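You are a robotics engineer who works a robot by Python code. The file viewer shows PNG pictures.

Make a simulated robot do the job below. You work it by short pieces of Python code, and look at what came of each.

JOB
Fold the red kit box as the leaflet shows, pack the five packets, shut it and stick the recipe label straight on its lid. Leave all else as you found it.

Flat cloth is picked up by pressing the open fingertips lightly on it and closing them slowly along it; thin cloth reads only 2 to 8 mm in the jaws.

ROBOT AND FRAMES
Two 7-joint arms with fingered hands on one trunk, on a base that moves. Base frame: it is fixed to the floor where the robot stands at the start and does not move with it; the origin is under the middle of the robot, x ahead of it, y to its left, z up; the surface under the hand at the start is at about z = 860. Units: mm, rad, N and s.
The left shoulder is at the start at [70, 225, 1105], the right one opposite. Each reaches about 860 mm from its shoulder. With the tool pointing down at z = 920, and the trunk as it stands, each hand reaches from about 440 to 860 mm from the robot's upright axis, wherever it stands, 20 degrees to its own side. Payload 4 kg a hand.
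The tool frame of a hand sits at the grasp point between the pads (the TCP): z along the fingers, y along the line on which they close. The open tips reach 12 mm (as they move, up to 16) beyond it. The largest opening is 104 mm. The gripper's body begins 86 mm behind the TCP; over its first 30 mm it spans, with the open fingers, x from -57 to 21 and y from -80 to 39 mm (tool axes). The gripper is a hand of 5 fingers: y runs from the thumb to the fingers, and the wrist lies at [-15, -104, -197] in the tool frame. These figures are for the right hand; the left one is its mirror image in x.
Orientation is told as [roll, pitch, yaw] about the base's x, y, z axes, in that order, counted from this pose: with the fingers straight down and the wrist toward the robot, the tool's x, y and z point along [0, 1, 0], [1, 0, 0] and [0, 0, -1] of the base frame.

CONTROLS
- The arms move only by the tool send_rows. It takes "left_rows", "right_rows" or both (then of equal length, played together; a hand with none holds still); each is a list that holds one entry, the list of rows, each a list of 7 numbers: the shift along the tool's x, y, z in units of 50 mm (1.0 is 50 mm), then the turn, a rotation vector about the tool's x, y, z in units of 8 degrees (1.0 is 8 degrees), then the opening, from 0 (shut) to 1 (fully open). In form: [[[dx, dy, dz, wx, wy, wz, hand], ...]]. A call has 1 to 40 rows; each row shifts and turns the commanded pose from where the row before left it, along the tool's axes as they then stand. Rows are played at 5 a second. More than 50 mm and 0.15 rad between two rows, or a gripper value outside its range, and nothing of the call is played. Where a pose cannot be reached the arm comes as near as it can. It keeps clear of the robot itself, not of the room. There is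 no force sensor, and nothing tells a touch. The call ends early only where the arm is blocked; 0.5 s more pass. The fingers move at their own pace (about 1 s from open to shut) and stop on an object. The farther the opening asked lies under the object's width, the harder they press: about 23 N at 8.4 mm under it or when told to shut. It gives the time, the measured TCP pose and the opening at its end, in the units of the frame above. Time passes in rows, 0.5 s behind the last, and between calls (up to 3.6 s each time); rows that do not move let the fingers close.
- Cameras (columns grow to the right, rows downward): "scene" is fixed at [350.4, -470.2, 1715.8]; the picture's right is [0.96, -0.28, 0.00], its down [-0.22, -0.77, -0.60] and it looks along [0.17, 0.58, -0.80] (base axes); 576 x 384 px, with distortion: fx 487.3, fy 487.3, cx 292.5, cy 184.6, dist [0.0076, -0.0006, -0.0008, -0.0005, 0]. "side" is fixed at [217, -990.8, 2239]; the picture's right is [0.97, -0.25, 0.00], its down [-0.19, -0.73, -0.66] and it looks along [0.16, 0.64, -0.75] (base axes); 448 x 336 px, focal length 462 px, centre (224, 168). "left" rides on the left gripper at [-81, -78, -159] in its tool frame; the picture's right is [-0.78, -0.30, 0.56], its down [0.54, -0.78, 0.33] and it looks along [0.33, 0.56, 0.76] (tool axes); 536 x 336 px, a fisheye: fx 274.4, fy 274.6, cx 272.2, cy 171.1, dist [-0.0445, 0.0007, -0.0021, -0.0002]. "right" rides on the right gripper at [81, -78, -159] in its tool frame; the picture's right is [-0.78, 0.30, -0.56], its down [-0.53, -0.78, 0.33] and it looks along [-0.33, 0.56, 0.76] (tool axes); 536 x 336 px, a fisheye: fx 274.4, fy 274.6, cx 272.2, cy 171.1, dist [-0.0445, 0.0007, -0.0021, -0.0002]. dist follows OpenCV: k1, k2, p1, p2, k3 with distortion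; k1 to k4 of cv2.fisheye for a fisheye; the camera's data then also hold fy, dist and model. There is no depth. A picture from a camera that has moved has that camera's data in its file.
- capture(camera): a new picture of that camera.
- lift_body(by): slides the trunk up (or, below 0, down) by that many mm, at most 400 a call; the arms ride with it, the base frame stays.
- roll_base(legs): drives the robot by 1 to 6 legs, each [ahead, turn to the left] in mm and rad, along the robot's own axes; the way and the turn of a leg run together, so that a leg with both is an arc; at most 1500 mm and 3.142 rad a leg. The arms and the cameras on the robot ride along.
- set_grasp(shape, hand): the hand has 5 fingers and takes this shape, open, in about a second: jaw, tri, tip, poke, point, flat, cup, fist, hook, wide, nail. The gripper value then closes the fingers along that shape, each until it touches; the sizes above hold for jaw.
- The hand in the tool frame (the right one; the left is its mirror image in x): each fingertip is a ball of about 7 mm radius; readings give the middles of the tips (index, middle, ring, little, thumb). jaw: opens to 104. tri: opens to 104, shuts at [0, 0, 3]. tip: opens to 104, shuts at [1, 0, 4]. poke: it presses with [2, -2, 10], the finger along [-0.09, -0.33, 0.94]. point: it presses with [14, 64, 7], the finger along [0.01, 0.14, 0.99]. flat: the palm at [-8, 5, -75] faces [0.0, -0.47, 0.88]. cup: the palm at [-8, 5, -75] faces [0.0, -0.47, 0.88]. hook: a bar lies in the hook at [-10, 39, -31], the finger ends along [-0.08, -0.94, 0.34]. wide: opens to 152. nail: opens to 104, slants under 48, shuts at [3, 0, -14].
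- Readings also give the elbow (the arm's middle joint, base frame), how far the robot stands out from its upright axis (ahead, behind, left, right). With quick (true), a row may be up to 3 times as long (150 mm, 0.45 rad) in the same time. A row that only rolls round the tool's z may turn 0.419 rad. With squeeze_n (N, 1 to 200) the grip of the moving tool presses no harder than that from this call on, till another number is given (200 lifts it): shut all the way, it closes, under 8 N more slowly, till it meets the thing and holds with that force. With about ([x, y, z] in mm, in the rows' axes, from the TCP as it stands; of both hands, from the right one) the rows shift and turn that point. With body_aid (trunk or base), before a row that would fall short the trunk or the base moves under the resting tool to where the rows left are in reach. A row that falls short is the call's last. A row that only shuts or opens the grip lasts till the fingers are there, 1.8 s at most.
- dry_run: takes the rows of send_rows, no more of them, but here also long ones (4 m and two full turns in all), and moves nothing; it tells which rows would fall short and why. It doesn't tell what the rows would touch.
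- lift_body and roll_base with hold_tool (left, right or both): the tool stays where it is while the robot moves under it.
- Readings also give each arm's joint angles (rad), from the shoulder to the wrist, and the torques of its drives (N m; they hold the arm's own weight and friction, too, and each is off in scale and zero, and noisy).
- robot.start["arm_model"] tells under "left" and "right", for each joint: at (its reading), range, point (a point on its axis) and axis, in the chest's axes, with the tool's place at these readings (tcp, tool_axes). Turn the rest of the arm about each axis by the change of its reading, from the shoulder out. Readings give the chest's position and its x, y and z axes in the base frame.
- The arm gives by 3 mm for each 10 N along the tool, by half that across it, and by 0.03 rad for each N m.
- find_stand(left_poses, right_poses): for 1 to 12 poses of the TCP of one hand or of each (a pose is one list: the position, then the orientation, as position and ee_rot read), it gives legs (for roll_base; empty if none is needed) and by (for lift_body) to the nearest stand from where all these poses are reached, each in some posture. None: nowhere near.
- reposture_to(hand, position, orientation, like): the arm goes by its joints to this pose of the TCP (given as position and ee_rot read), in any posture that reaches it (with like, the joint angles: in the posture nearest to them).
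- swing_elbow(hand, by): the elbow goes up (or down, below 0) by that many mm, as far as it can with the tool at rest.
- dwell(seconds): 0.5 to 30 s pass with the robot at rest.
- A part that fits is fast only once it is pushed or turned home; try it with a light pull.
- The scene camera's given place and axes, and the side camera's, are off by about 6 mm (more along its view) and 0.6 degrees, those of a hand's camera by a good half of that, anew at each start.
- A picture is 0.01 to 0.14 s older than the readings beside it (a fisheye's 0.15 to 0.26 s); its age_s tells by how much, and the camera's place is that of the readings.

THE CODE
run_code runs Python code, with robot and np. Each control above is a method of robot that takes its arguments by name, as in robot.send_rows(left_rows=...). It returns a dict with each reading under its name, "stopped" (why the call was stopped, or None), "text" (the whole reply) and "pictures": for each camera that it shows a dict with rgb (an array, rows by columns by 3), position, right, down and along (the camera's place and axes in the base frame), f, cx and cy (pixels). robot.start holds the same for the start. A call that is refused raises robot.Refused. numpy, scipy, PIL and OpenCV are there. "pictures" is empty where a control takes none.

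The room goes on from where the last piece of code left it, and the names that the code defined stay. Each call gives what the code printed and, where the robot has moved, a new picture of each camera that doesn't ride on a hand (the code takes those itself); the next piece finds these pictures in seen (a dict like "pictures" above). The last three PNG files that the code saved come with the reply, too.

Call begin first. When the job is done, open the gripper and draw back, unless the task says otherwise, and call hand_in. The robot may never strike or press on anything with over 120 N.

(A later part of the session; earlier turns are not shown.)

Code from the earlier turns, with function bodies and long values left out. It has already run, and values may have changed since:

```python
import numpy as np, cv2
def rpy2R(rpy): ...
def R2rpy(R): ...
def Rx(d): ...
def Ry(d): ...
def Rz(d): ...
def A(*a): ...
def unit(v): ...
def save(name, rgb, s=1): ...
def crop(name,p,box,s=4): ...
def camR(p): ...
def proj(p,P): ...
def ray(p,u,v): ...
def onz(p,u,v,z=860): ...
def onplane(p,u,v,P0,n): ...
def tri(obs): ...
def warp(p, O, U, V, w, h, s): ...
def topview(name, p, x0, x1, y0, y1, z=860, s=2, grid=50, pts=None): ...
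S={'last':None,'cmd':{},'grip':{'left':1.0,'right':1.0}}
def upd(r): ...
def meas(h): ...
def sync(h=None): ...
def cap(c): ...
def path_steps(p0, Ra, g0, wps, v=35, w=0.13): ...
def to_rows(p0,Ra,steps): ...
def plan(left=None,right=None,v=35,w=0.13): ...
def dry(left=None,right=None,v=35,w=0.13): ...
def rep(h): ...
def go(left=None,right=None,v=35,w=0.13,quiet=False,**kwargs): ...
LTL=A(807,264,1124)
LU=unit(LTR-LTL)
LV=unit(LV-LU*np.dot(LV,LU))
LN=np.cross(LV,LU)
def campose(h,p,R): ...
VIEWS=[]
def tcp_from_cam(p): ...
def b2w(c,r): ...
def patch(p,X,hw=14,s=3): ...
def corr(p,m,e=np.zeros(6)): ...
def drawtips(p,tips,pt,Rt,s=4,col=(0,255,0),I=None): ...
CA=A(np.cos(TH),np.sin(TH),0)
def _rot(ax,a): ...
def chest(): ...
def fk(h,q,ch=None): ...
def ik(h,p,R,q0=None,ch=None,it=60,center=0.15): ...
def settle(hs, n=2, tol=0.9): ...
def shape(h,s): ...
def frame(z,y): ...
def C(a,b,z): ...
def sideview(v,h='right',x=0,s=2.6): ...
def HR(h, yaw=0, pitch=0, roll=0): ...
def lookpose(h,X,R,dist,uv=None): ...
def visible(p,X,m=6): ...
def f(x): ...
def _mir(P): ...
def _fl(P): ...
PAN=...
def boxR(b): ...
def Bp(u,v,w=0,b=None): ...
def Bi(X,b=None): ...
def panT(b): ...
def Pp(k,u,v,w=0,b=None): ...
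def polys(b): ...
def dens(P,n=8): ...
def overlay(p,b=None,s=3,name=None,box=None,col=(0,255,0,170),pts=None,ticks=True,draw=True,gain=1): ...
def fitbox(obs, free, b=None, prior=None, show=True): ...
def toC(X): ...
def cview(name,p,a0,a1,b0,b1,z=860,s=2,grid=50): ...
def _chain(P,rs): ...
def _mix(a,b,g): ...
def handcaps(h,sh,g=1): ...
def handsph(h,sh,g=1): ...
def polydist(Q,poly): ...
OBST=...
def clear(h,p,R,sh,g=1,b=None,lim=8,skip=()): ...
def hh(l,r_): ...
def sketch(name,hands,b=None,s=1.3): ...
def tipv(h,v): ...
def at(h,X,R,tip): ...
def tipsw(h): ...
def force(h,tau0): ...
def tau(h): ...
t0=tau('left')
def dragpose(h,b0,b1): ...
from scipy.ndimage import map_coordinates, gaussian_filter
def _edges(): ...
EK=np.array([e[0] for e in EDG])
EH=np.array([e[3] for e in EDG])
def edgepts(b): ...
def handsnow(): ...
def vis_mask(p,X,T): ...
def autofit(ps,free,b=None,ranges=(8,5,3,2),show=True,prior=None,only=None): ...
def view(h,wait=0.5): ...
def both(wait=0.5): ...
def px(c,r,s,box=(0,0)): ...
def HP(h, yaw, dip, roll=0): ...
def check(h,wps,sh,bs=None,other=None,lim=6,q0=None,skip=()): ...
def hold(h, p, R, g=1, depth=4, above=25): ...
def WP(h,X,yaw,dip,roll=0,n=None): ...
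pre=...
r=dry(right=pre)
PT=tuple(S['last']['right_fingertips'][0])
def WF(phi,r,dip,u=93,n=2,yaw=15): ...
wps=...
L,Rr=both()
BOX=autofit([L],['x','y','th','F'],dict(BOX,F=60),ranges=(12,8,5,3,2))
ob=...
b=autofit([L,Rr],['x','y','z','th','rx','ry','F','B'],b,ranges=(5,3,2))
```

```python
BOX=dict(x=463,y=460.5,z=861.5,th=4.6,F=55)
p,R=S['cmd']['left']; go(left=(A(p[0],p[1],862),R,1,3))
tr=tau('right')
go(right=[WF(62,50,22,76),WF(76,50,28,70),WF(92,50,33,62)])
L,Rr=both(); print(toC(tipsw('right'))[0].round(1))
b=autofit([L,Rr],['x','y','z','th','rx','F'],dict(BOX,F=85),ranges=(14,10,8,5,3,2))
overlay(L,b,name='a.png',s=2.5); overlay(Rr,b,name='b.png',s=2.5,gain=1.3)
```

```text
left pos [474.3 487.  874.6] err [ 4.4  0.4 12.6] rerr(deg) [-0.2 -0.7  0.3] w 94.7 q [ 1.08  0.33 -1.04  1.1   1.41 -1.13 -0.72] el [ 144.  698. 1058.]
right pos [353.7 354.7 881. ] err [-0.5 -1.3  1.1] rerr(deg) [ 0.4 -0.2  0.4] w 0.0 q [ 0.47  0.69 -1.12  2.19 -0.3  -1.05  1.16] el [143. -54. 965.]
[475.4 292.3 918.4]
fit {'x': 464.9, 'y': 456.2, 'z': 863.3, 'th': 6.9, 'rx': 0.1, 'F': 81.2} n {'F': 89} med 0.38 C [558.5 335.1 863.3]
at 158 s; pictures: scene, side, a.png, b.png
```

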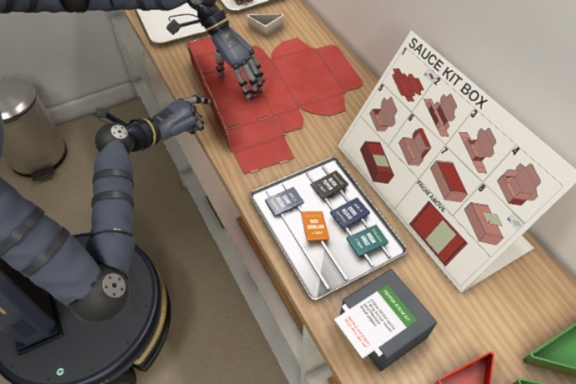

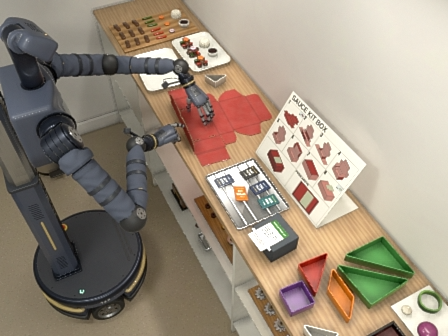

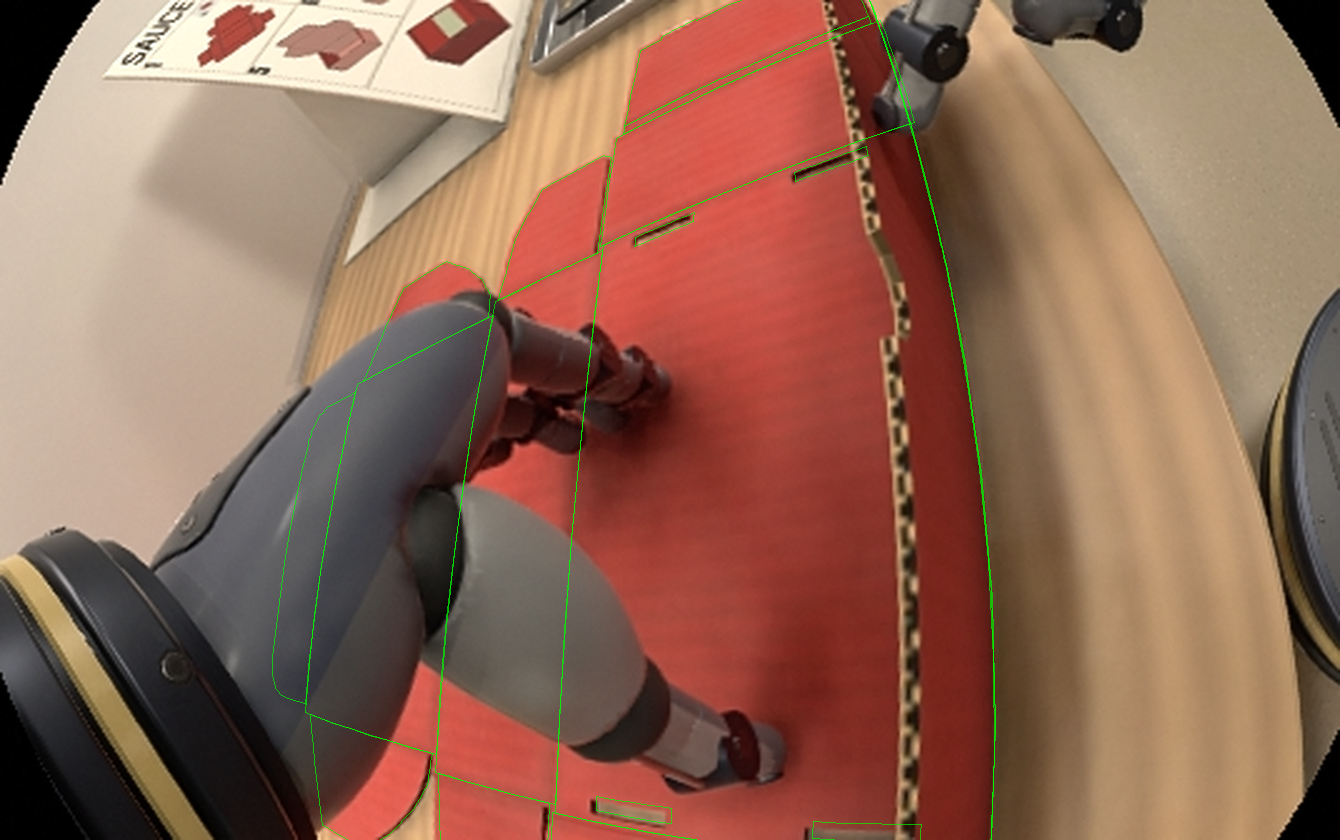

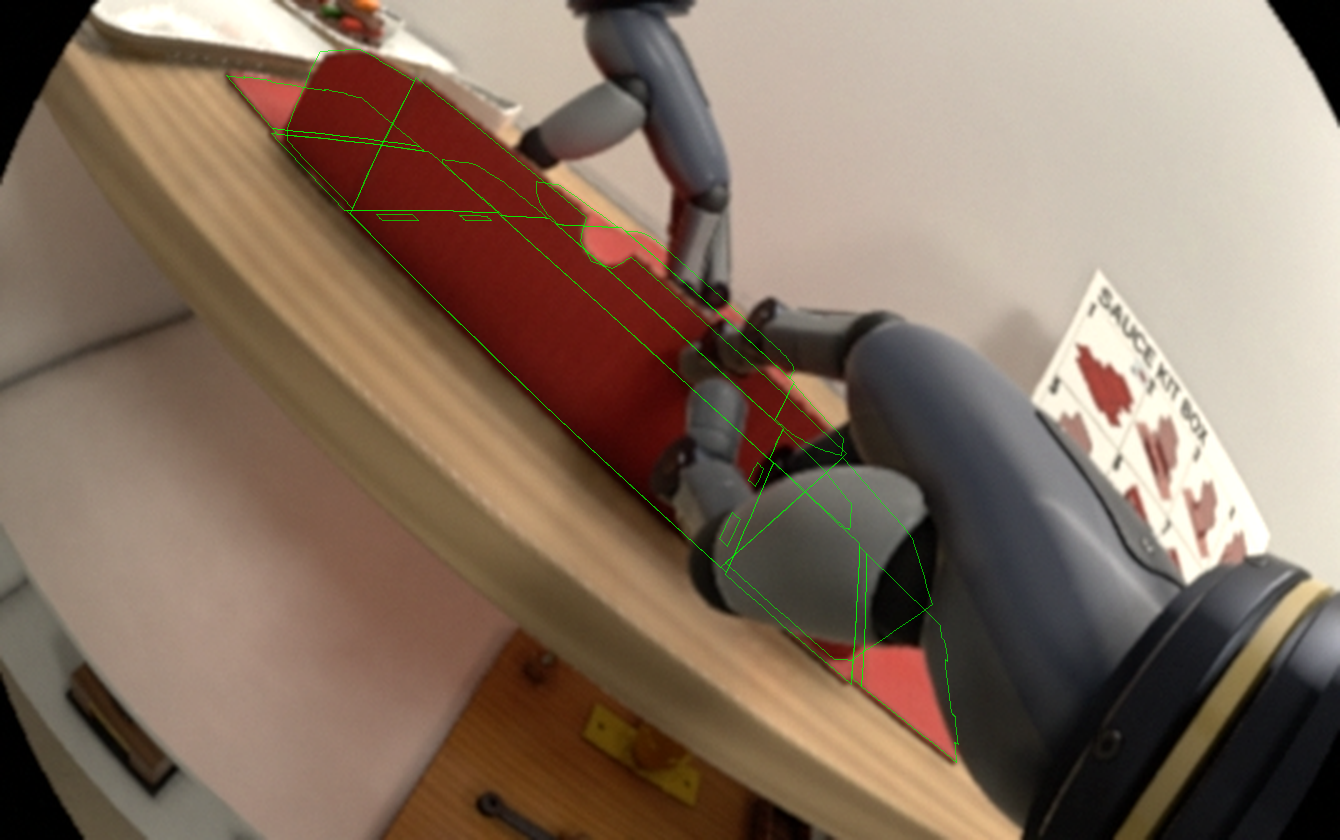

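```python
lib6=r'''
def _kids(k): return [k]+[c for n,v in PAN.items() if v[0]==k for c in _kids(n)]
def _grad(p):
    if '_g' not in p:
        im=gaussian_filter(np.sqrt(p['rgb'].astype(float)+10),(0.9,0.9,0)); gy,gx=np.gradient(im,axis=(0,1))
        p['_g']=[gaussian_filter((a*b_).sum(2),0.9) for a,b_ in((gx,gx),(gx,gy),(gy,gy))]
    return p['_g']
def escore(ps,b,ks):
    X,D,T=edgepts(b); tot=0;n=0
    for p in ps:
        ok=vis_mask(p,X,T)&~EH&np.isin(EK,ks)
        if not ok.any(): continue
        uv=proj(p,X[ok]); t=proj(p,X[ok]+D[ok])-uv; L=np.linalg.norm(t,axis=1); t/=L[:,None]+1e-9
        a,c,d=[map_coordinates(g,[uv[:,1],uv[:,0]],order=1) for g in _grad(p)]
        nn=np.sqrt(np.maximum(0,a*t[:,1]**2-2*c*t[:,0]*t[:,1]+d*t[:,0]**2)); tt=np.sqrt(np.maximum(0,a*t[:,0]**2+2*c*t[:,0]*t[:,1]+d*t[:,1]**2))
        w=np.minimum(L,1.2); tot+=(w*(np.minimum(nn,1.0)-np.minimum(tt,1.0)*0.7-0.08)).sum(); n+=w.sum()
    return tot
def scan(ps,k,lo,hi,b=None,step=1.5,kids=False,show=True):
    if isinstance(ps,dict): ps=[ps]
    b=dict(BOX if b is None else b); an=np.arange(lo,hi+.01,step); ks=_kids(k) if kids else [k]
    sc=np.array([escore(ps,dict(b,**{k:a}),ks) for a in an]); i=int(np.argmax(sc))
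    pk=[j for j in np.argsort(-sc) if (j==0 or sc[j]>=sc[j-1]) and (j==len(sc)-1 or sc[j]>=sc[j+1])][:3]
    if show: print('scan',k,[(round(float(an[j]),1),round(float(sc[j]),1)) for j in pk])
    b[k]=float(an[i]); return b
def duo(L,Rr,b=None,s=2,name='a.png',draw=True):
    save(name,np.hstack([overlay(L,b,s=s,draw=draw),overlay(Rr,b,s=s,gain=1.3,draw=draw)]))
'''
open('lib6.py','w').write(lib6); exec(lib6)
b=scan([L,Rr],'F',60,120,b); BOX=autofit([L,Rr],['x','y','z','th','F'],dict(b,rx=0),ranges=(4,3,2)); f1=BOX['F']; t1=tau('right')
p,R=S['cmd']['right']; go(right=(p-45*CA+A(0,0,5),R,1,5)); print('force before release',-force('right',t1))
L,Rr=both()
b=scan([L,Rr],'F',20,120); BOX=autofit([L,Rr],['x','y','z','th','F'],b,ranges=(4,3,2))
upd(robot.dwell(seconds=6)); L,Rr=both(); BOX=autofit([L,Rr],['x','y','z','th','F'],ranges=(6,4,3,2))
duo(L,Rr,s=1.7)
```

```text
scan F [(81.0, 29.8), (93.0, 28.2), (90.0, 22.6)]
fit {'x': 464.8, 'y': 456.6, 'z': 863.9, 'th': 6.8, 'F': 80.9} n {'F': 67} med 0.25 C [558.6 335.5 863.9]
right pos [313.9 343.7 885.1] err [ 3.5 -1.8  0.2] rerr(deg) [ 0.3 -0.   0.4] w 96.2 q [ 0.4   0.73 -1.14  2.31 -0.38 -1.12  1.18] el [123. -72. 963.]
force before release [-5.738 -3.543 -0.132]
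scan F [(23.0, 20.8), (63.5, 19.2), (59.0, 14.2)]
fit {'x': 464.9, 'y': 455.8, 'z': 863.8, 'th': 7.1, 'F': 23.2} n {'F': 28} med 0.27 C [558.5 334.7 863.8]
fit {'x': 465.1, 'y': 455.8, 'z': 863.6, 'th': 7.2, 'F': 23.4} n {'F': 28} med 0.25 C [558.6 334.7 863.6]
at 174 s; pictures: scene, side, a.png
```

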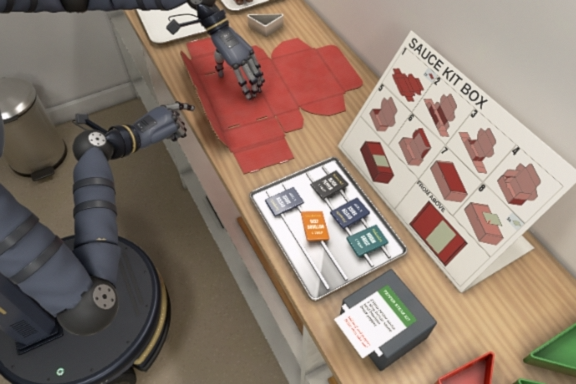

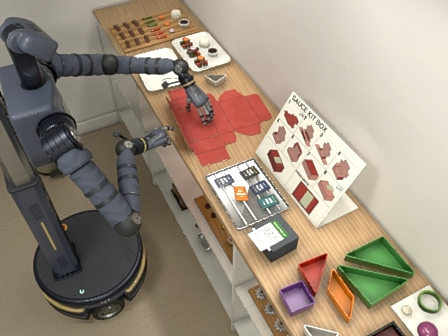

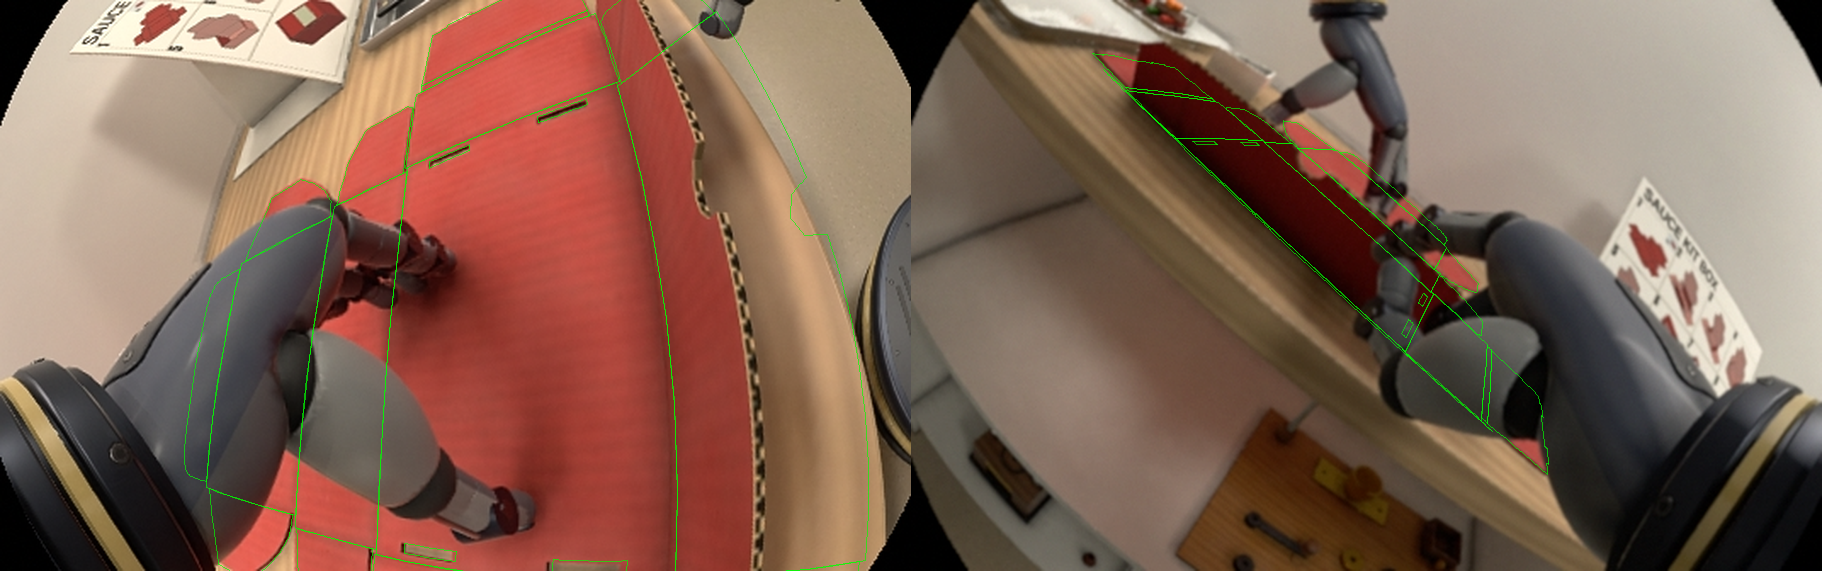

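```python
BOX=autofit(VIEWS[-4:-2],['x','y','z','th','F'],dict(BOX,F=62),ranges=(4,3,2))
BOX=autofit([L,Rr],['x','y','z','th','F'],dict(BOX,F=62),ranges=(4,3,2)); BOX['z']=862
p,R=S['cmd']['left']; go(left=(A(p[0],p[1],890),R,1,3),quiet=True)
Rl=HR('left',82); pl=Bp(-5,16); pl[2]=873.5
print(ik('left',pl,Rl)[1:4],clear('left',pl,Rl,'jaw',1,dict(BOX,F=130),lim=15))
hold('left',pl,Rl,depth=12,above=17)
print(S['last']['right_fingertips'][0])
seq=[(50,52,22,40),(65,52,25,36),(80,52,30,36),(95,52,35,36),(110,52,42,36),(124,52,48,36)]
wps=[WF(*a) for a in seq]
check('right',wps,'point',[dict(BOX,F=a[0]) for a in seq],(pl,Rl,'jaw',1))
```

```text
fit {'x': 465.9, 'y': 455.9, 'z': 862.7, 'th': 7.1, 'F': 63.5} n {'F': 81} med 0.31 C [559.5 334.6 862.7]
fit {'x': 466.3, 'y': 456.4, 'z': 862.4, 'th': 7.1, 'F': 63.3} n {'F': 83} med 0.26 C [560.  335.  862.4]
(np.float64(4.2915840113384717e-13), np.float64(1.3511833783629623e-14), np.float64(0.6312395853768409)) {'base': (-0.3, 'm2'), 'F': (8.0, 't0'), 'B': (6.9, 'r2'), 'counter': (2.5, 'm2')}
left pos [482.7 460.7 873.2] err [ 1.1 -2.7 11.7] rerr(deg) [-1.2 -1.1  0.4] w 95.6 q [ 1.1   0.23 -1.02  0.96  1.46 -1.17 -0.9 ] el [ 162.  670. 1061.]
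force [ 0.9  1.6 13.5]
[14.7, 62.5, 0.3]
0 [408. 283. 855.] ik 0.0 0.41 elz 930 {'F': (-2.1, 'i2')} (111.0, 'i0', 'i2')
1 [417. 285. 867.] ik 0.0 0.38 elz 929 {'F': (-1.7, 'i2')} (99.8, 'i0', 'i2')
2 [426. 283. 877.] ik 0.0 0.35 elz 933 {'F': (-1.4, 'i2')} (86.8, 'i0', 'i2')
3 [437. 280. 885.] ik 0.0 0.35 elz 938 {'F': (-0.9, 'i2')} (73.0, 'i0', 'i2')
4 [447. 278. 891.] ik 0.0 0.38 elz 949 {'F': (-0.5, 'i2')} (59.2, 'i0', 'i2')
5 [457. 276. 893.] ik 0.0 0.43 elz 961 {'F': (-0.2, 'i2')} (47.2, 'i0', 'i2')
at 181 s; pictures: scene, side
```

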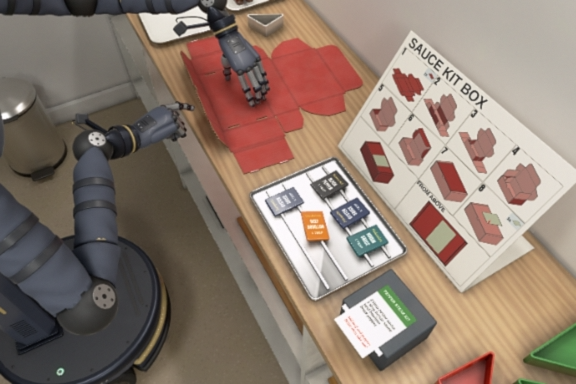

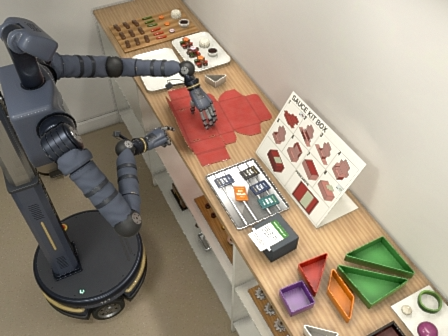

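```python
seq=[(50,50,22,40),(65,48,25,36),(80,47,30,36),(95,47,35,36),(110,47,42,36),(122,47,48,36)]
wps=[WF(*a) for a in seq]; go(right=wps)
L,Rr=both(); print(Bi(tipsw('right'))[0].round(1)); t1=tau('right')
b=scan([L,Rr],'F',100,135); b=autofit([L,Rr],['x','y','z','th','F'],b,ranges=(4,3,2)); duo(L,Rr,b,s=1.7)
go(right=[WF(100,47,42,36),WF(75,47,35,36),WF(60,50,35,36)]); print('force',-force('right',t1))
L,Rr=both()
b=scan([L,Rr],'F',70,110,b); BOX=autofit([L,Rr],['x','y','z','th','F'],b,ranges=(4,3,2)); duo(L,Rr,s=1.7,name='b.png')
```

```text
right pos [374.7 373.6 890.4] err [-1.2 -1.2  1.1] rerr(deg) [ 0.4 -0.2  0.6] w 0.0 q [ 0.69  0.59 -1.09  2.09  0.16 -1.25  0.96] el [194. -16. 982.]
[ 35.8 -49.4  47.3]
scan F [(124.0, 25.0), (115.0, 10.8), (106.0, 10.2)]
fit {'x': 464.7, 'y': 456.2, 'z': 863.2, 'th': 6.8, 'F': 124.1} n {'F': 95} med 0.29 C [558.4 335.1 863.2]
right pos [331.3 369.1 871.1] err [ 0.4 -2.1  0. ] rerr(deg) [0.5 0.2 0.5] w 95.9 q [ 0.45  0.64 -1.15  2.2  -0.32 -1.12  1.14] el [138. -40. 954.]
force [-10.88   -6.129   2.266]
scan F [(85.0, 31.6), (94.0, 28.7), (91.0, 24.0)]
fit {'x': 465.0, 'y': 455.3, 'z': 862.6, 'th': 6.9, 'F': 85.4} n {'F': 93} med 0.27 C [558.5 334.1 862.6]
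at 194 s; pictures: scene, side, a.png, b.png
```

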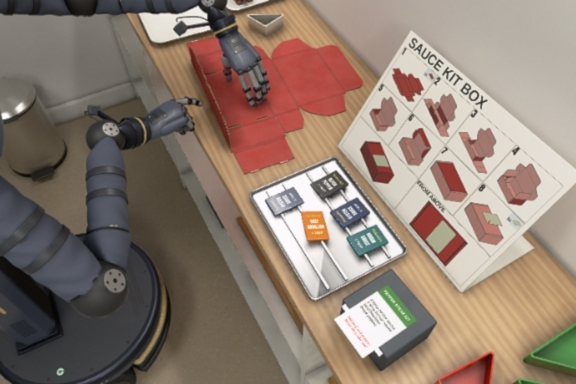

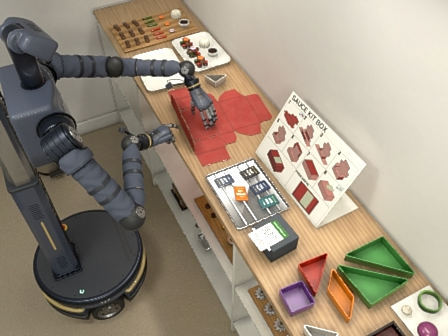

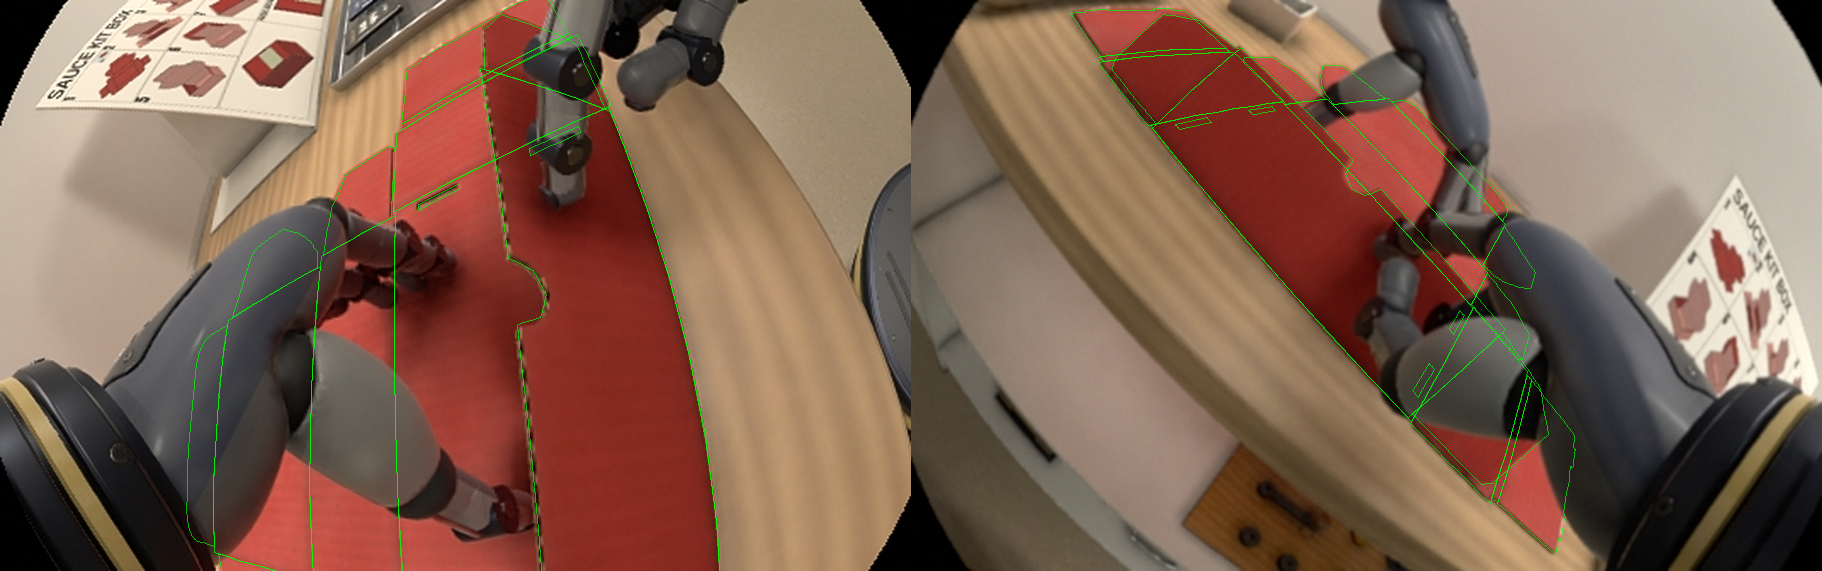

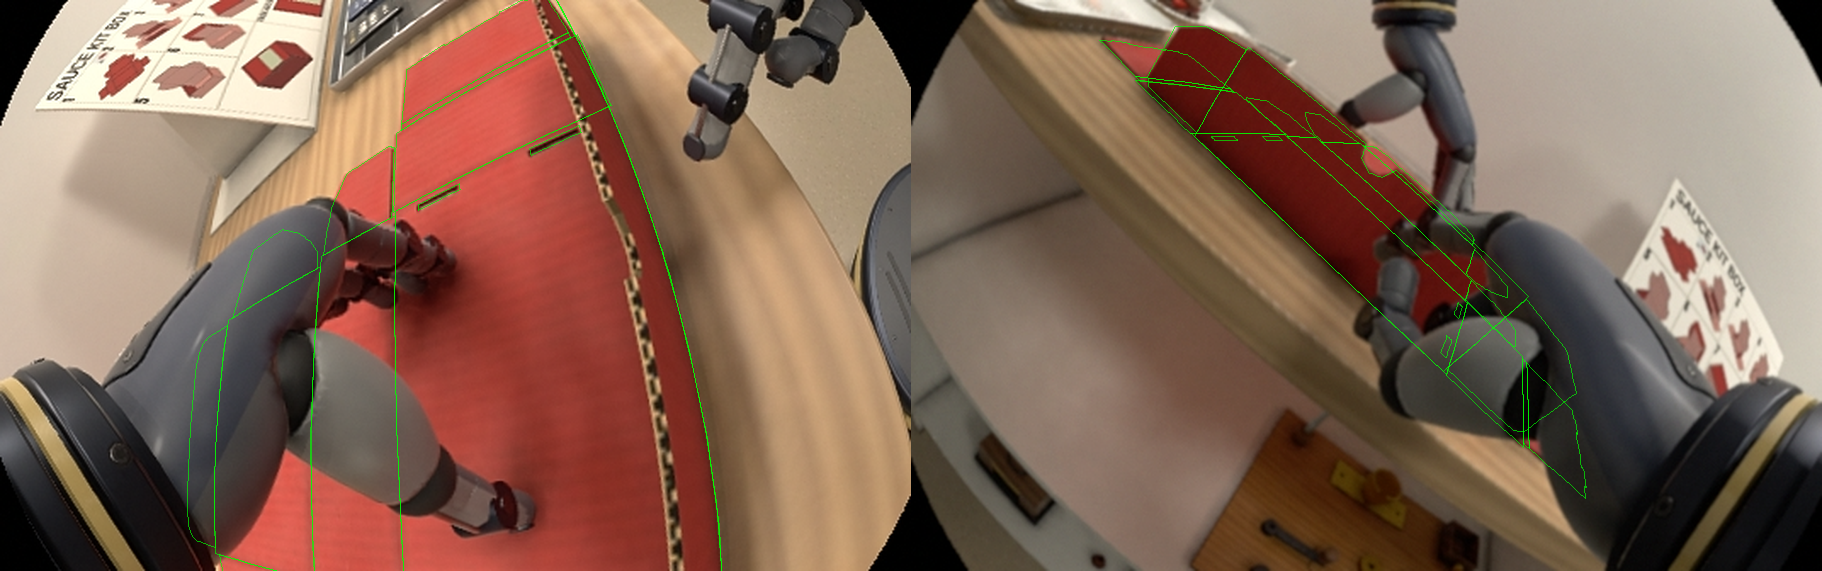

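```python
BOX=autofit([L,Rr],['x','y','z','th','F'],dict(BOX,F=92.5),ranges=(2,2)); BOX.update(z=862,F=92.5)
p,R=S['cmd']['left']
go(left=[(A(p[0],p[1],900),R,1,3),(A(p[0],p[1],990),R,1),(C(500,460,1000),HR('left',40),1)],right=[WP('right',C(450,250,940),20,40),WP('right',C(520,170,1000),30,45)])
def chest_at(da=0,db=0,dz=0,dyaw=0):
    t,R=chest(); return t+C(da,db,dz),Rz(dyaw)@R
def BR_(h,yaw=0,pitch=0,roll=0,b=None):
    return Rz((BOX if b is None else b)['th']-13.5)@HR(h,yaw,pitch,roll)
def BP_(h,yaw,dip,roll=0,b=None):
    return Rz((BOX if b is None else b)['th']-13.5)@HP(h,yaw,dip,roll)
def tilted(b,t):
    # turned about the front crease, back up
    f=Bp(0,-67,0,b); n=dict(b,rx=t); c=f+boxR(n)@A(0,67,0); n.update(x=c[0],y=c[1],z=c[2]); return n
tg=C(507,325,0); B1=dict(BOX,x=tg[0],y=tg[1],th=10)
print(toC(chest()[0]))
q0=[1.1,0.6,-1.0,1.6,1.0,-1.2,0]
for da in (0,50,100):
    ch=chest_at(da); print('da',da)
    for b,t in((BOX,0),(B1,0),(B1,28)):
        R=BR_('left',0,t,0,b); p=Pp('F',-25,-105,0,tilted(b,t)); q,ep,er,mg,pts=ik('left',p,R,q0,ch); print(' pinch',t,round(ep),round(mg,2),q.round(2))
    for b in (dict(tilted(B1,22)),dict(B1,B=40,lid=17,DR=11),dict(B1,B=80,lid=18,DR=11)):
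        R=BP_('right',72,15,0,B1); X=Pp('DR',132,215,-8.5,b); p=at('right',X,R,PT); q,ep,er,mg,pts=ik('right',p,R,q0,ch); print(' finger',toC(X).round(),round(ep),round(mg,2),q.round(2),clear('right',p,R,'point',1,b,15))
```

```text
fit {'x': 465.0, 'y': 455.4, 'z': 862.3, 'th': 7.0, 'F': 92.8} n {'F': 92} med 0.23 C [558.5 334.3 862.3]
left pos [ 379.7  563.2 1000.7] err [ 0.9 -0.8  0.7] rerr(deg) [ 0.1 -0.3  0. ] w 101.7 q [ 1.12  0.76 -0.98  1.87  1.14 -1.29  0.29] el [  67.  812. 1101.]
right pos [434.2 235.1 983.3] err [ 1.6 -1.9  3.4] rerr(deg) [0.4 0.2 0.2] w 95.9 q [ 0.97  1.16 -1.08  2.09  0.95 -0.7   0.48] el [ 161. -152. 1124.]
[ -60.15   341.888 1198.6  ]
da 0
 pinch 0 0 0.54 [ 1.07  0.45 -1.28  1.81  0.55 -1.46  1.16]
 pinch 0 0 0.42 [ 1.1   0.45 -1.38  1.97  0.53 -1.59  1.37]
 pinch 28 0 0.36 [ 0.31  0.3  -0.97  2.15 -0.5  -1.42  0.96]
 finger [696. 181. 960.] 52 0.02 [ 1.19  0.24 -0.37  0.05  2.01 -1.44 -1.89] {'DR': (-8.0, 'i1')}
 finger [663. 182. 972.] 18 0.02 [ 1.19  0.25 -0.25  0.05  1.88 -1.47 -1.88] {'DR': (-8.3, 'i1')}
 finger [ 568.  188. 1008.] 0 0.71 [ 0.64  0.44 -0.15  1.15  1.89 -1.3  -1.35] {'DR': (-0.7, 'i1')}
da 50
 pinch 0 0 0.46 [ 1.07  0.5  -1.34  1.99  0.54 -1.55  1.29]
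 pinch 0 0 0.33 [ 1.12  0.46 -1.47  2.12  0.52 -1.68  1.51]
 pinch 28 0 0.25 [ 0.14  0.27 -0.97  2.26 -0.64 -1.43  0.89]
 finger [696. 181. 960.] 13 0.02 [ 1.18  0.26 -0.12  0.05  1.75 -1.48 -1.93] {'DR': (-8.0, 'i1')}
 finger [663. 182. 972.] 0 0.62 [ 0.83  0.34 -0.15  0.71  1.85 -1.39 -1.58] {'DR': (-8.3, 'i1')}
 finger [ 568.  188. 1008.] 0 0.76 [ 0.47  0.5  -0.11  1.4   1.92 -1.25 -1.27] {'DR': (-0.7, 'i1')}
da 100
 pinch 0 0 0.37 [ 1.08  0.52 -1.42  2.14  0.51 -1.63  1.42]
 pinch 0 0 0.23 [ 1.14  0.44 -1.56  2.26  0.51 -1.77  1.66]
 pinch 28 0 0.16 [-0.04  0.24 -1.    2.35 -0.81 -1.41  0.84]
 finger [696. 181. 960.] 0 0.63 [ 0.75  0.36 -0.14  0.81  1.86 -1.38 -1.57] {'DR': (-8.0, 'i1')}
 finger [663. 182. 972.] 0 0.68 [ 0.61  0.42 -0.13  1.08  1.89 -1.32 -1.45] {'DR': (-8.3, 'i1')}
 finger [ 568.  188. 1008.] 0 0.81 [ 0.3   0.56 -0.05  1.61  1.95 -1.2  -1.22] {'DR': (-0.7, 'i1')}
at 199 s; pictures: scene, side
```

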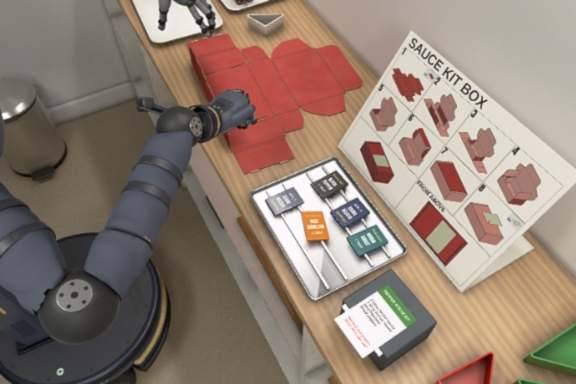

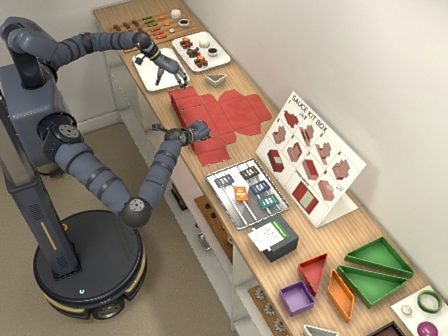

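```python
r=upd(robot.roll_base(legs=[[85,0]])); print(r['stopped'],r['robot x, y, heading'],toC(chest()[0])); sync()
R=BR_('left',0); X=Pp('F',-35,-105,0)
go(left=[(X+A(0,0,75),R,0.4)]); settle('left')
L=view('left'); BOX=autofit([L],['x','y','th','F'],ranges=(4,3,2)); X=Pp('F',-35,-105,0)
go(left=[(X+A(0,0,50),R,0.4,2),(X,R,0.4,4)]); settle('left')
go(left=[(X,R,0,1),(X,R,0,2)]); print(Bi(tipsw('left')).round(1))
L,Rr=both(); duo(L,Rr,s=1.7)
```

```text
None [-56.7, 336.2, 0.207] [  21.352  338.673 1199.7  ]
left pos [398.2 483.  975.6] err [2.3 0.8 0.6] rerr(deg) [-0.1  0.2  0.2] w 43.4 q [ 1.07  0.49 -1.13  2.16  0.63 -1.79  1.23] el [ 197.  762. 1060.]
fit {'x': 466.0, 'y': 455.5, 'th': 6.8, 'F': 91.6} n {'F': 48} med 0.28 C [559.4 334.1 862. ]
left pos [397.6 480.4 899. ] err [ 1.3 -2.1 -1. ] rerr(deg) [-0.1  0.4 -0.1] w 41.2 q [ 0.94  0.52 -1.25  2.1   0.47 -1.64  1.25] el [ 177.  760. 1028.]
left pos [396.5 481.1 900.2] err [ 0.2 -1.4  0.2] rerr(deg) [-0.   0.2  0. ] w 0.1 q [ 0.94  0.52 -1.24  2.11  0.47 -1.64  1.25] el [ 172.  763. 1030.]
[[-22.4 -60.9  34.3]
 [-44.6 -60.9  34.9]
 [-60.7 -62.3  37.9]
 [-75.  -64.2  50.3]
 [-30.1 -73.1  35. ]]
at 209 s; pictures: scene, side, a.png
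```

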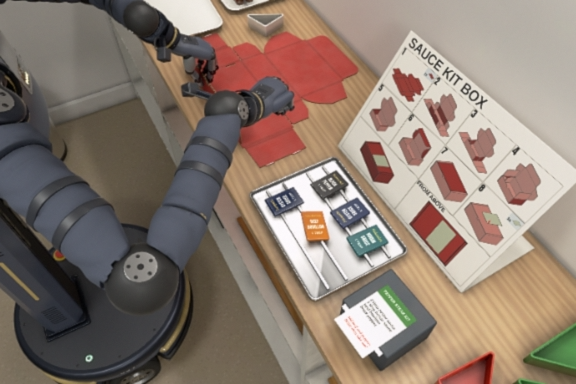

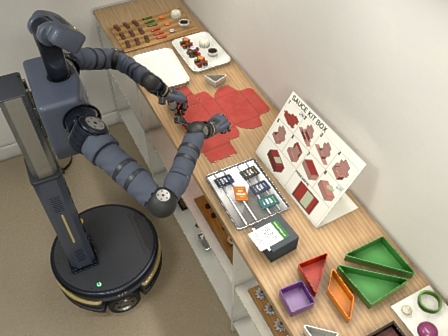

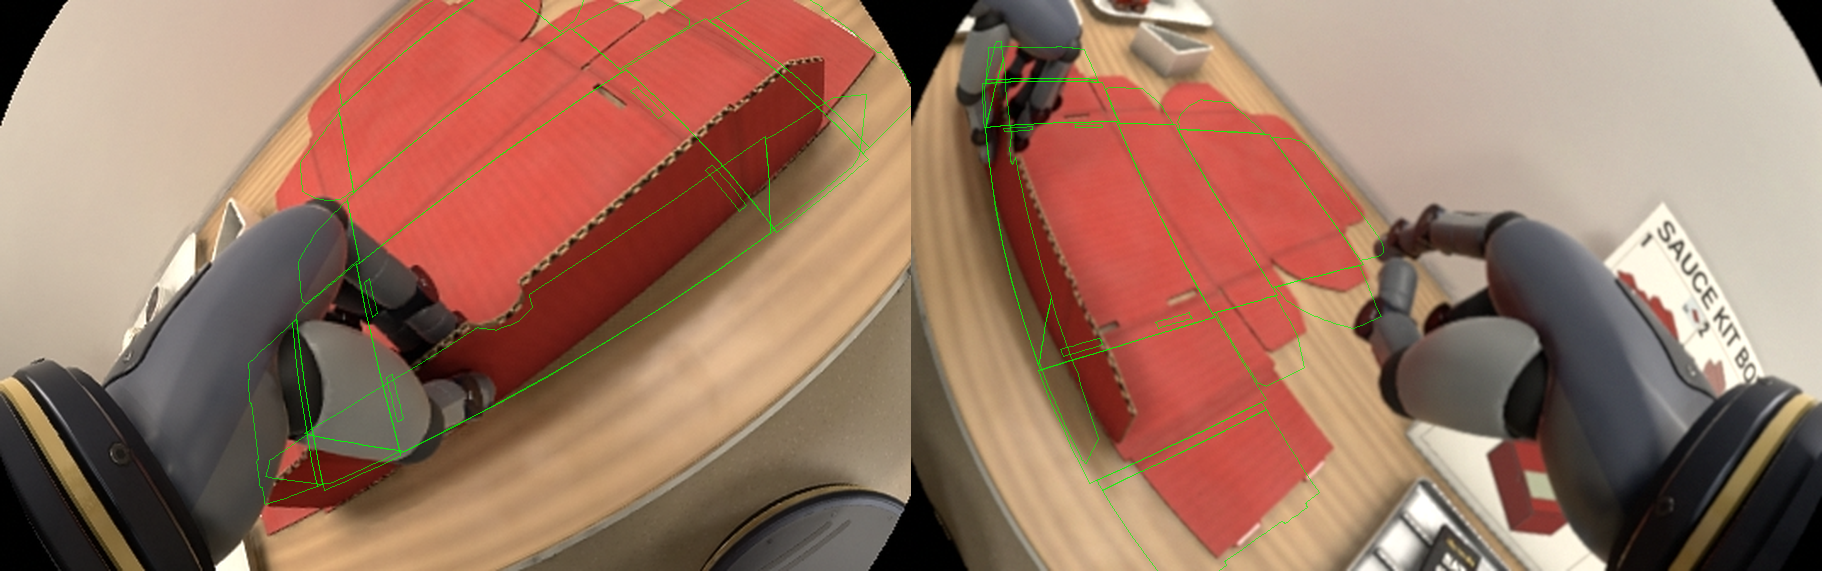

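```python
def rotabout(b,X,d):
    c=X+Rz(d)@(A(b['x'],b['y'],b['z'])-X); return dict(b,x=c[0],y=c[1],th=b['th']+d)
b=autofit([L,Rr],['x','y','th','F'],rotabout(BOX,X,7.5),ranges=(14,10,8,5,3))
BOX=autofit([L,Rr],['x','y','z','rx','ry','th','F'],b,ranges=(3,2)); duo(L,Rr,s=1.7); print(BOX)
```

```text
fit {'x': 469.6, 'y': 466.0, 'th': 13.7, 'F': 89.0} n {'F': 85} med 0.57 C [565.4 343.5 862. ]
fit {'x': 468.6, 'y': 465.5, 'z': 864.1, 'rx': -0.2, 'ry': -0.0, 'th': 13.7, 'F': 88.5} n {'F': 82} med 0.42 C [564.4 343.3 864.1]
{'x': 468.62814037581376, 'y': 465.514959030943, 'z': 864.1317605920589, 'th': 13.659711461795549, 'F': 88.53700522476282, 'rx': -0.17647764352355721, 'ry': -0.02138677459051799}
at 209 s; pictures: a.png
```

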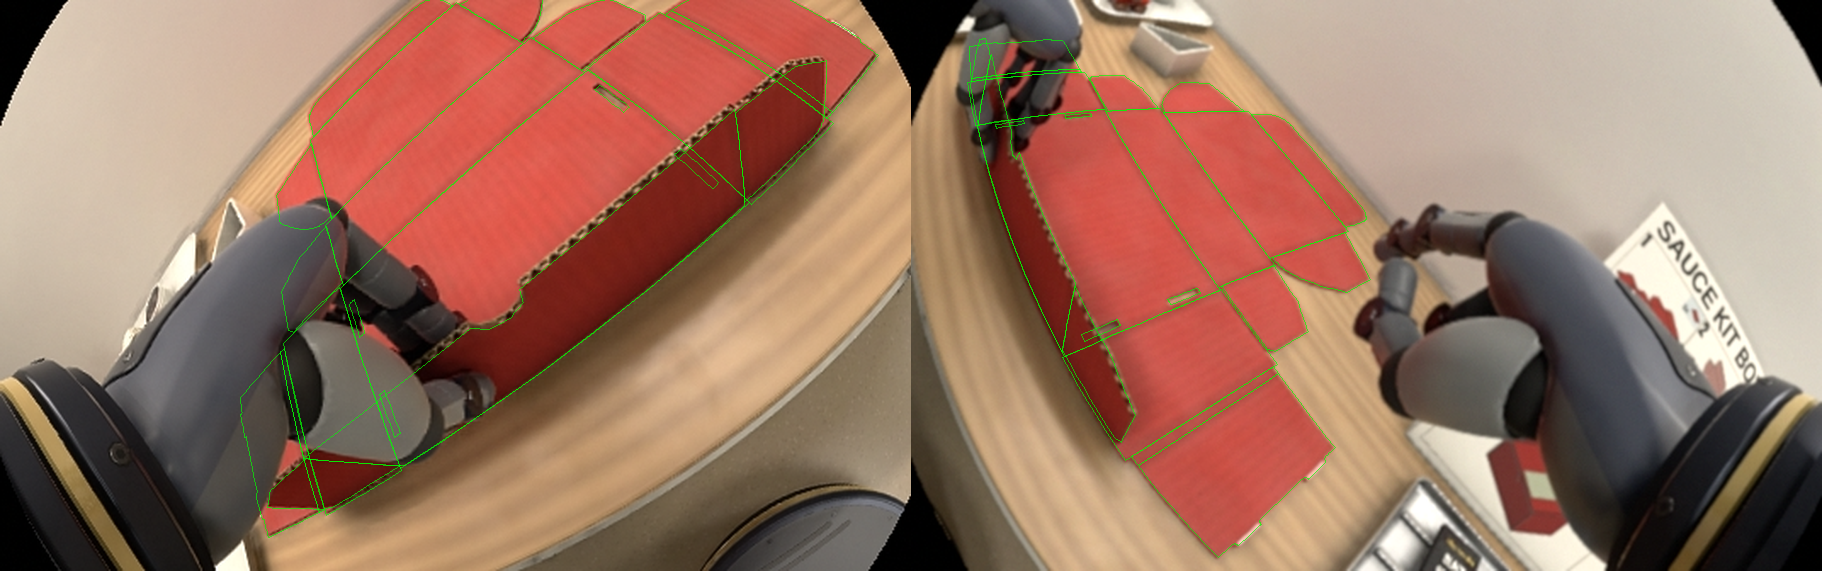

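```python
def carry(h,b0,b1,pose=None):
    p,R=S['cmd'][h] if pose is None else pose; Rd=boxR(b1)@boxR(b0).T
    return Bp(0,0,0,b1)+Rd@(p-Bp(0,0,0,b0)),Rd@R
BOX.update(rx=0,ry=0,z=863.5)
tg=C(510,325,0); B1=dict(BOX,x=tg[0],y=tg[1],th=11.5,z=862); B2=tilted(dict(B1,z=860),26)
Rr_=BP_('right',70,5,0,B1); Xr=Pp('DR',182,205,-25,B2); wr=(at('right',Xr,Rr_,PT),Rr_,1)
print(toC(Xr)); check('right',[wr,wr],'point',[B2,B1],lim=25)
mid=WP('right',C(600,120,1010),50,25)
wl=[(*carry('left',BOX,B1),0,6),(*carry('left',BOX,tilted(dict(B1,z=860),13)),0,4),(*carry('left',BOX,B2),0,4)]
r=dry(left=wl); r2=dry(right=[mid,wr])
if 'every row' in r['text'] and 'every row' in r2['text']:
    go(right=[mid,wr]); go(left=wl); L,Rr=both()
    BOX=autofit([L,Rr],['x','y','z','rx','ry','th','F'],B2,ranges=(14,10,8,5,3,2)); duo(L,Rr,s=1.7)
```

```text
[691.965 136.535 956.767]
0 [692. 102. 904.] ik 16.3 0.02 elz 1070 {'counter': (10.1, 'wrist'), 'tray': (-11.9, 'wrist'), 'leaflet': (6.0, 'l0')} 
1 [692. 102. 904.] ik 15.6 0.02 elz 1071 {'counter': (10.1, 'wrist'), 'tray': (-11.9, 'wrist'), 'leaflet': (6.0, 'l0')} 
DRY: every row is in reach
left fingertips at the last pose, as now bent (base frame): [[340.0, 447.0, 893.0], [338.0, 462.0, 894.0], [333.0, 477.0, 896.0], [325.0, 491.0, 908.0], [328.0, 449.0, 889.0]]
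DRY: right hand would fall short: row 8 (row 8: the arm is stretched; short by 6.0 mm and 0.017 rad; the last pose is in reach with the trunk moved by -50.0 mm; with body_aid the robot looks for a place from which the rows are in reach)
right fingertips at the last pose, as now bent (base frame): [[642.0, 295.0, 956.0], [653.0, 207.0, 926.0], [667.0, 199.0, 926.0], [678.0, 193.0, 928.0], [633.0, 256.0, 942.0]]
at 209 s; pictures: scene, side
```

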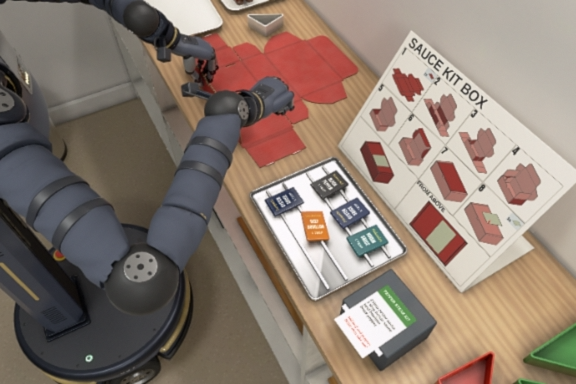

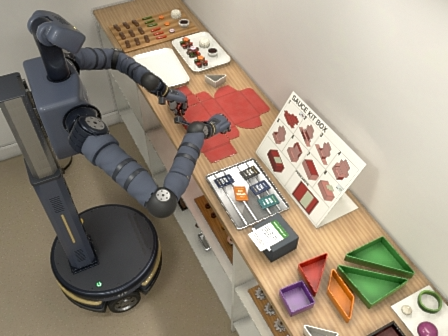

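```python
def minclear(h,p,R,sh,g,b,touch=(),tparts=('i2',)):
    P,r,N=handsph(h,sh,g); X=p+P@R.T; best=(1e9,'')
    tp=np.isin(N,tparts)
    for k,(t,Rk) in (panT(b).items() if b is not None else []):
        d=polydist((X-t)@Rk,PAN[k][3])-r-1
        if k in touch: d=np.where(tp,99,d+(6 if True else 0)*np.isin(N,['i1']))
        i=np.argmin(d)
        if d[i]<best[0]: best=(float(d[i]),k+':'+N[i])
    Xc=toC(X)
    for k,(lo,hi) in OBST.items():
        d=np.linalg.norm(np.maximum(np.maximum(A(*lo)-Xc,Xc-A(*hi)),0),axis=1)-r
        if k=='counter' and 'counter' in touch: d=np.where(tp,99,d+6*np.isin(N,['i1']))
        i=np.argmin(d)
        if d[i]<best[0]: best=(float(d[i]),k+':'+N[i])
    Q=np.stack([(X-LTL)@LU,(X-LTL)@LV,(X-LTL)@LN],1); d=polydist(Q,[(-3,-3),(423,-3),(423,300),(-3,300)])-r-8; i=np.argmin(d)
    if d[i]<best[0]: best=(float(d[i]),'leaflet:'+N[i])
    return best
Q0=[1.0,0.6,-0.9,1.6,1.1,-1.1,0]
def search(h,states,yaws,dips,rolls,touch,other=None,top=8,bref=None,sh='point',tip=None,tparts=('i2',),Rf=None,g=1,cap_=12):
    res=[]
    for y in yaws:
        for d in dips:
            for ro in rolls:
                R=(Rf or BP_)(h,y,d,ro,bref); w=(1e9,'')
                for b,X in states:
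                    p=at(h,X,R,PT if tip is None else tip); c=minclear(h,p,R,sh,g,b,touch,tparts)
                    if other is not None:
                        o=hh(*(((p,R,sh,g),other) if h=='left' else (other,(p,R,sh,g)))); 
                        if o[0]-15<c[0]: c=(o[0]-15,'other')
                    if c[0]<w[0]: w=c
                    if w[0]<-6: break
                res.append((w,y,d,ro))
    res.sort(key=lambda a:-a[0][0]); n=0
    for w,y,d,ro in res[:60]:
        R=(Rf or BP_)(h,y,d,ro,bref); mg=9; ok=True
        for b,X in (states[0],states[-1]):
            q,ep,er,m,pts=ik(h,at(h,X,R,PT if tip is None else tip),R,Q0,it=30); mg=min(mg,m); ok&=ep<1 and er<0.5
        if ok:
            print('yaw',y,'dip',d,'roll',ro,'clear',round(w[0],1),w[1],'ikm',round(mg,2),q.round(2),'elz',round(pts[3][2])); n+=1
            if n>=top: break
B2=tilted(dict(B1,z=860),28)
sts=[B2,dict(B1,B=42,lid=17,DR=11),dict(B1,B=80,lid=18,DR=11)]
search('right',[(b,Pp('DR',134,212,-9,b)) for b in sts],range(50,111,10),range(0,41,10),range(-30,121,30),('DR',),bref=B1)
print(HP('right',90,0,90).round(2))
```

```text
yaw 100 dip 0 roll 120 clear 7.3 DR:t2 ikm 0.28 [ 0.54  0.64 -0.34  1.34  2.18 -1.47  0.68] elz 980
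yaw 100 dip 10 roll 90 clear 7.1 DR:t2 ikm 0.28 [ 0.58  0.66 -0.38  1.33  2.13 -1.44  0.15] elz 989
yaw 90 dip 0 roll 120 clear 7.0 DR:t2 ikm 0.57 [ 0.38  0.67 -0.24  1.55  2.12 -1.25  0.77] elz 963
yaw 100 dip 10 roll 120 clear 6.6 DR:t2 ikm 0.38 [ 0.61  0.72 -0.42  1.43  2.1  -1.42  0.75] elz 1004
yaw 90 dip 10 roll 90 clear 6.4 DR:i1 ikm 0.6 [ 0.42  0.7  -0.29  1.54  2.07 -1.22  0.25] elz 973
yaw 90 dip 10 roll 120 clear 6.2 DR:t2 ikm 0.63 [ 0.45  0.77 -0.33  1.63  2.03 -1.22  0.88] elz 991
yaw 90 dip 0 roll 90 clear 6.0 DR:t2 ikm 0.53 [ 0.36  0.58 -0.2   1.45  2.14 -1.28  0.16] elz 947
yaw 80 dip 0 roll 120 clear 5.7 DR:t2 ikm 0.78 [ 0.23  0.69 -0.19  1.74  2.04 -1.02  0.86] elz 955
[[-0.    0.77 -0.64]
 [-0.    0.64  0.77]
 [ 1.    0.   -0.  ]]
at 209 s; pictures: none, as the robot has not moved
```

```python
def vet(h,wps,bs=None,sh=None,touch=(),tparts=('i2',),dodry=True):
    sh=sh or S['last'][h+'_shape']; st=path_steps(*S['cmd'][h],S['grip'][h],wps,15,0.1); worst=[]
    o='right' if h=='left' else 'left'; other=(*S['cmd'][o],S['last'][o+'_shape'],S['grip'][o])
    for i,(p,R,g) in enumerate(st):
        c=min(minclear(h,p,R,sh,round(g,1),b,touch,tparts) for b in (bs or [BOX]))
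        d=hh(*(((p,R,sh,round(g,1)),other) if h=='left' else (other,(p,R,sh,round(g,1)))))
        worst.append((round(c[0],1),c[1],i,d[0]))
    w=min(worst); print('vet',h,'min',w[:3],'of',len(st),'hands',min(a[3] for a in worst))
    ok=True
    if dodry:
        st2,n=plan(**{h:wps})
        if n>40:
            idx=np.unique(np.round(np.linspace(0,n-1,40)).astype(int)); st2={h:[st2[h][i] for i in idx]}
        r=robot.dry_run(**{h+'_rows':[to_rows(*S['cmd'][h],st2[h])]}); ok='every row' in r['text']
        if not ok: print(r['text'][:350])
    return w[0] if ok else -99
def WB(h,X,yaw,dip,roll=0,n=None,b=None):
    R=BP_(h,yaw,dip,roll,b); w=(at(h,X,R,PT),R,1)
    return w if n is None else w+(n,)
Xr=Pp('DR',182,208,-25,B2); print(toC(Xr))
wr=[WB('right',C(620,140,1000),60,25,45,None,B1),WB('right',Xr,86,12,90,None,B1)]
wl=[(*carry('left',BOX,B1),0,6),(*carry('left',BOX,tilted(dict(B1,z=860),14)),0,4),(*carry('left',BOX,B2),0,4)]
if vet('right',wr,[BOX,B1,tilted(B1,14),B2])>5:
    go(right=wr); go(left=wl); L,Rr=both()
    BOX=autofit([L,Rr],['x','y','z','rx','ry','th','F'],B2,ranges=(14,10,8,5,3,2)); duo(L,Rr,s=1.7)
```

```text
[691.081 136.566 967.031]
vet right min (18.8, 'DR:i2', 12) of 16 hands 150.8
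right pos [591.  257.7 958.9] err [ 2.1 -0.2 -0.9] rerr(deg) [ 0.2  0.1 -0.1] w 95.9 q [ 0.93  0.69 -0.92  0.85  2.49 -1.23 -0.14] el [ 311.  -21. 1050.]
left pos [331.4 448.4 895.4] err [-0.2 -2.9  2.8] rerr(deg) [-0.3 -0.2 -0.3] w 0.1 q [ 0.83  0.5  -1.68  2.35 -0.37 -1.79  1.47] el [155. 753. 995.]
fit {'x': 413.7, 'y': 436.7, 'z': 885.9, 'rx': 21.3, 'ry': -0.5, 'th': 16.0, 'F': 90.0} n {'F': 67} med 0.23 C [504.2 328.1 885.9]
at 216 s; pictures: scene, side, a.png
```

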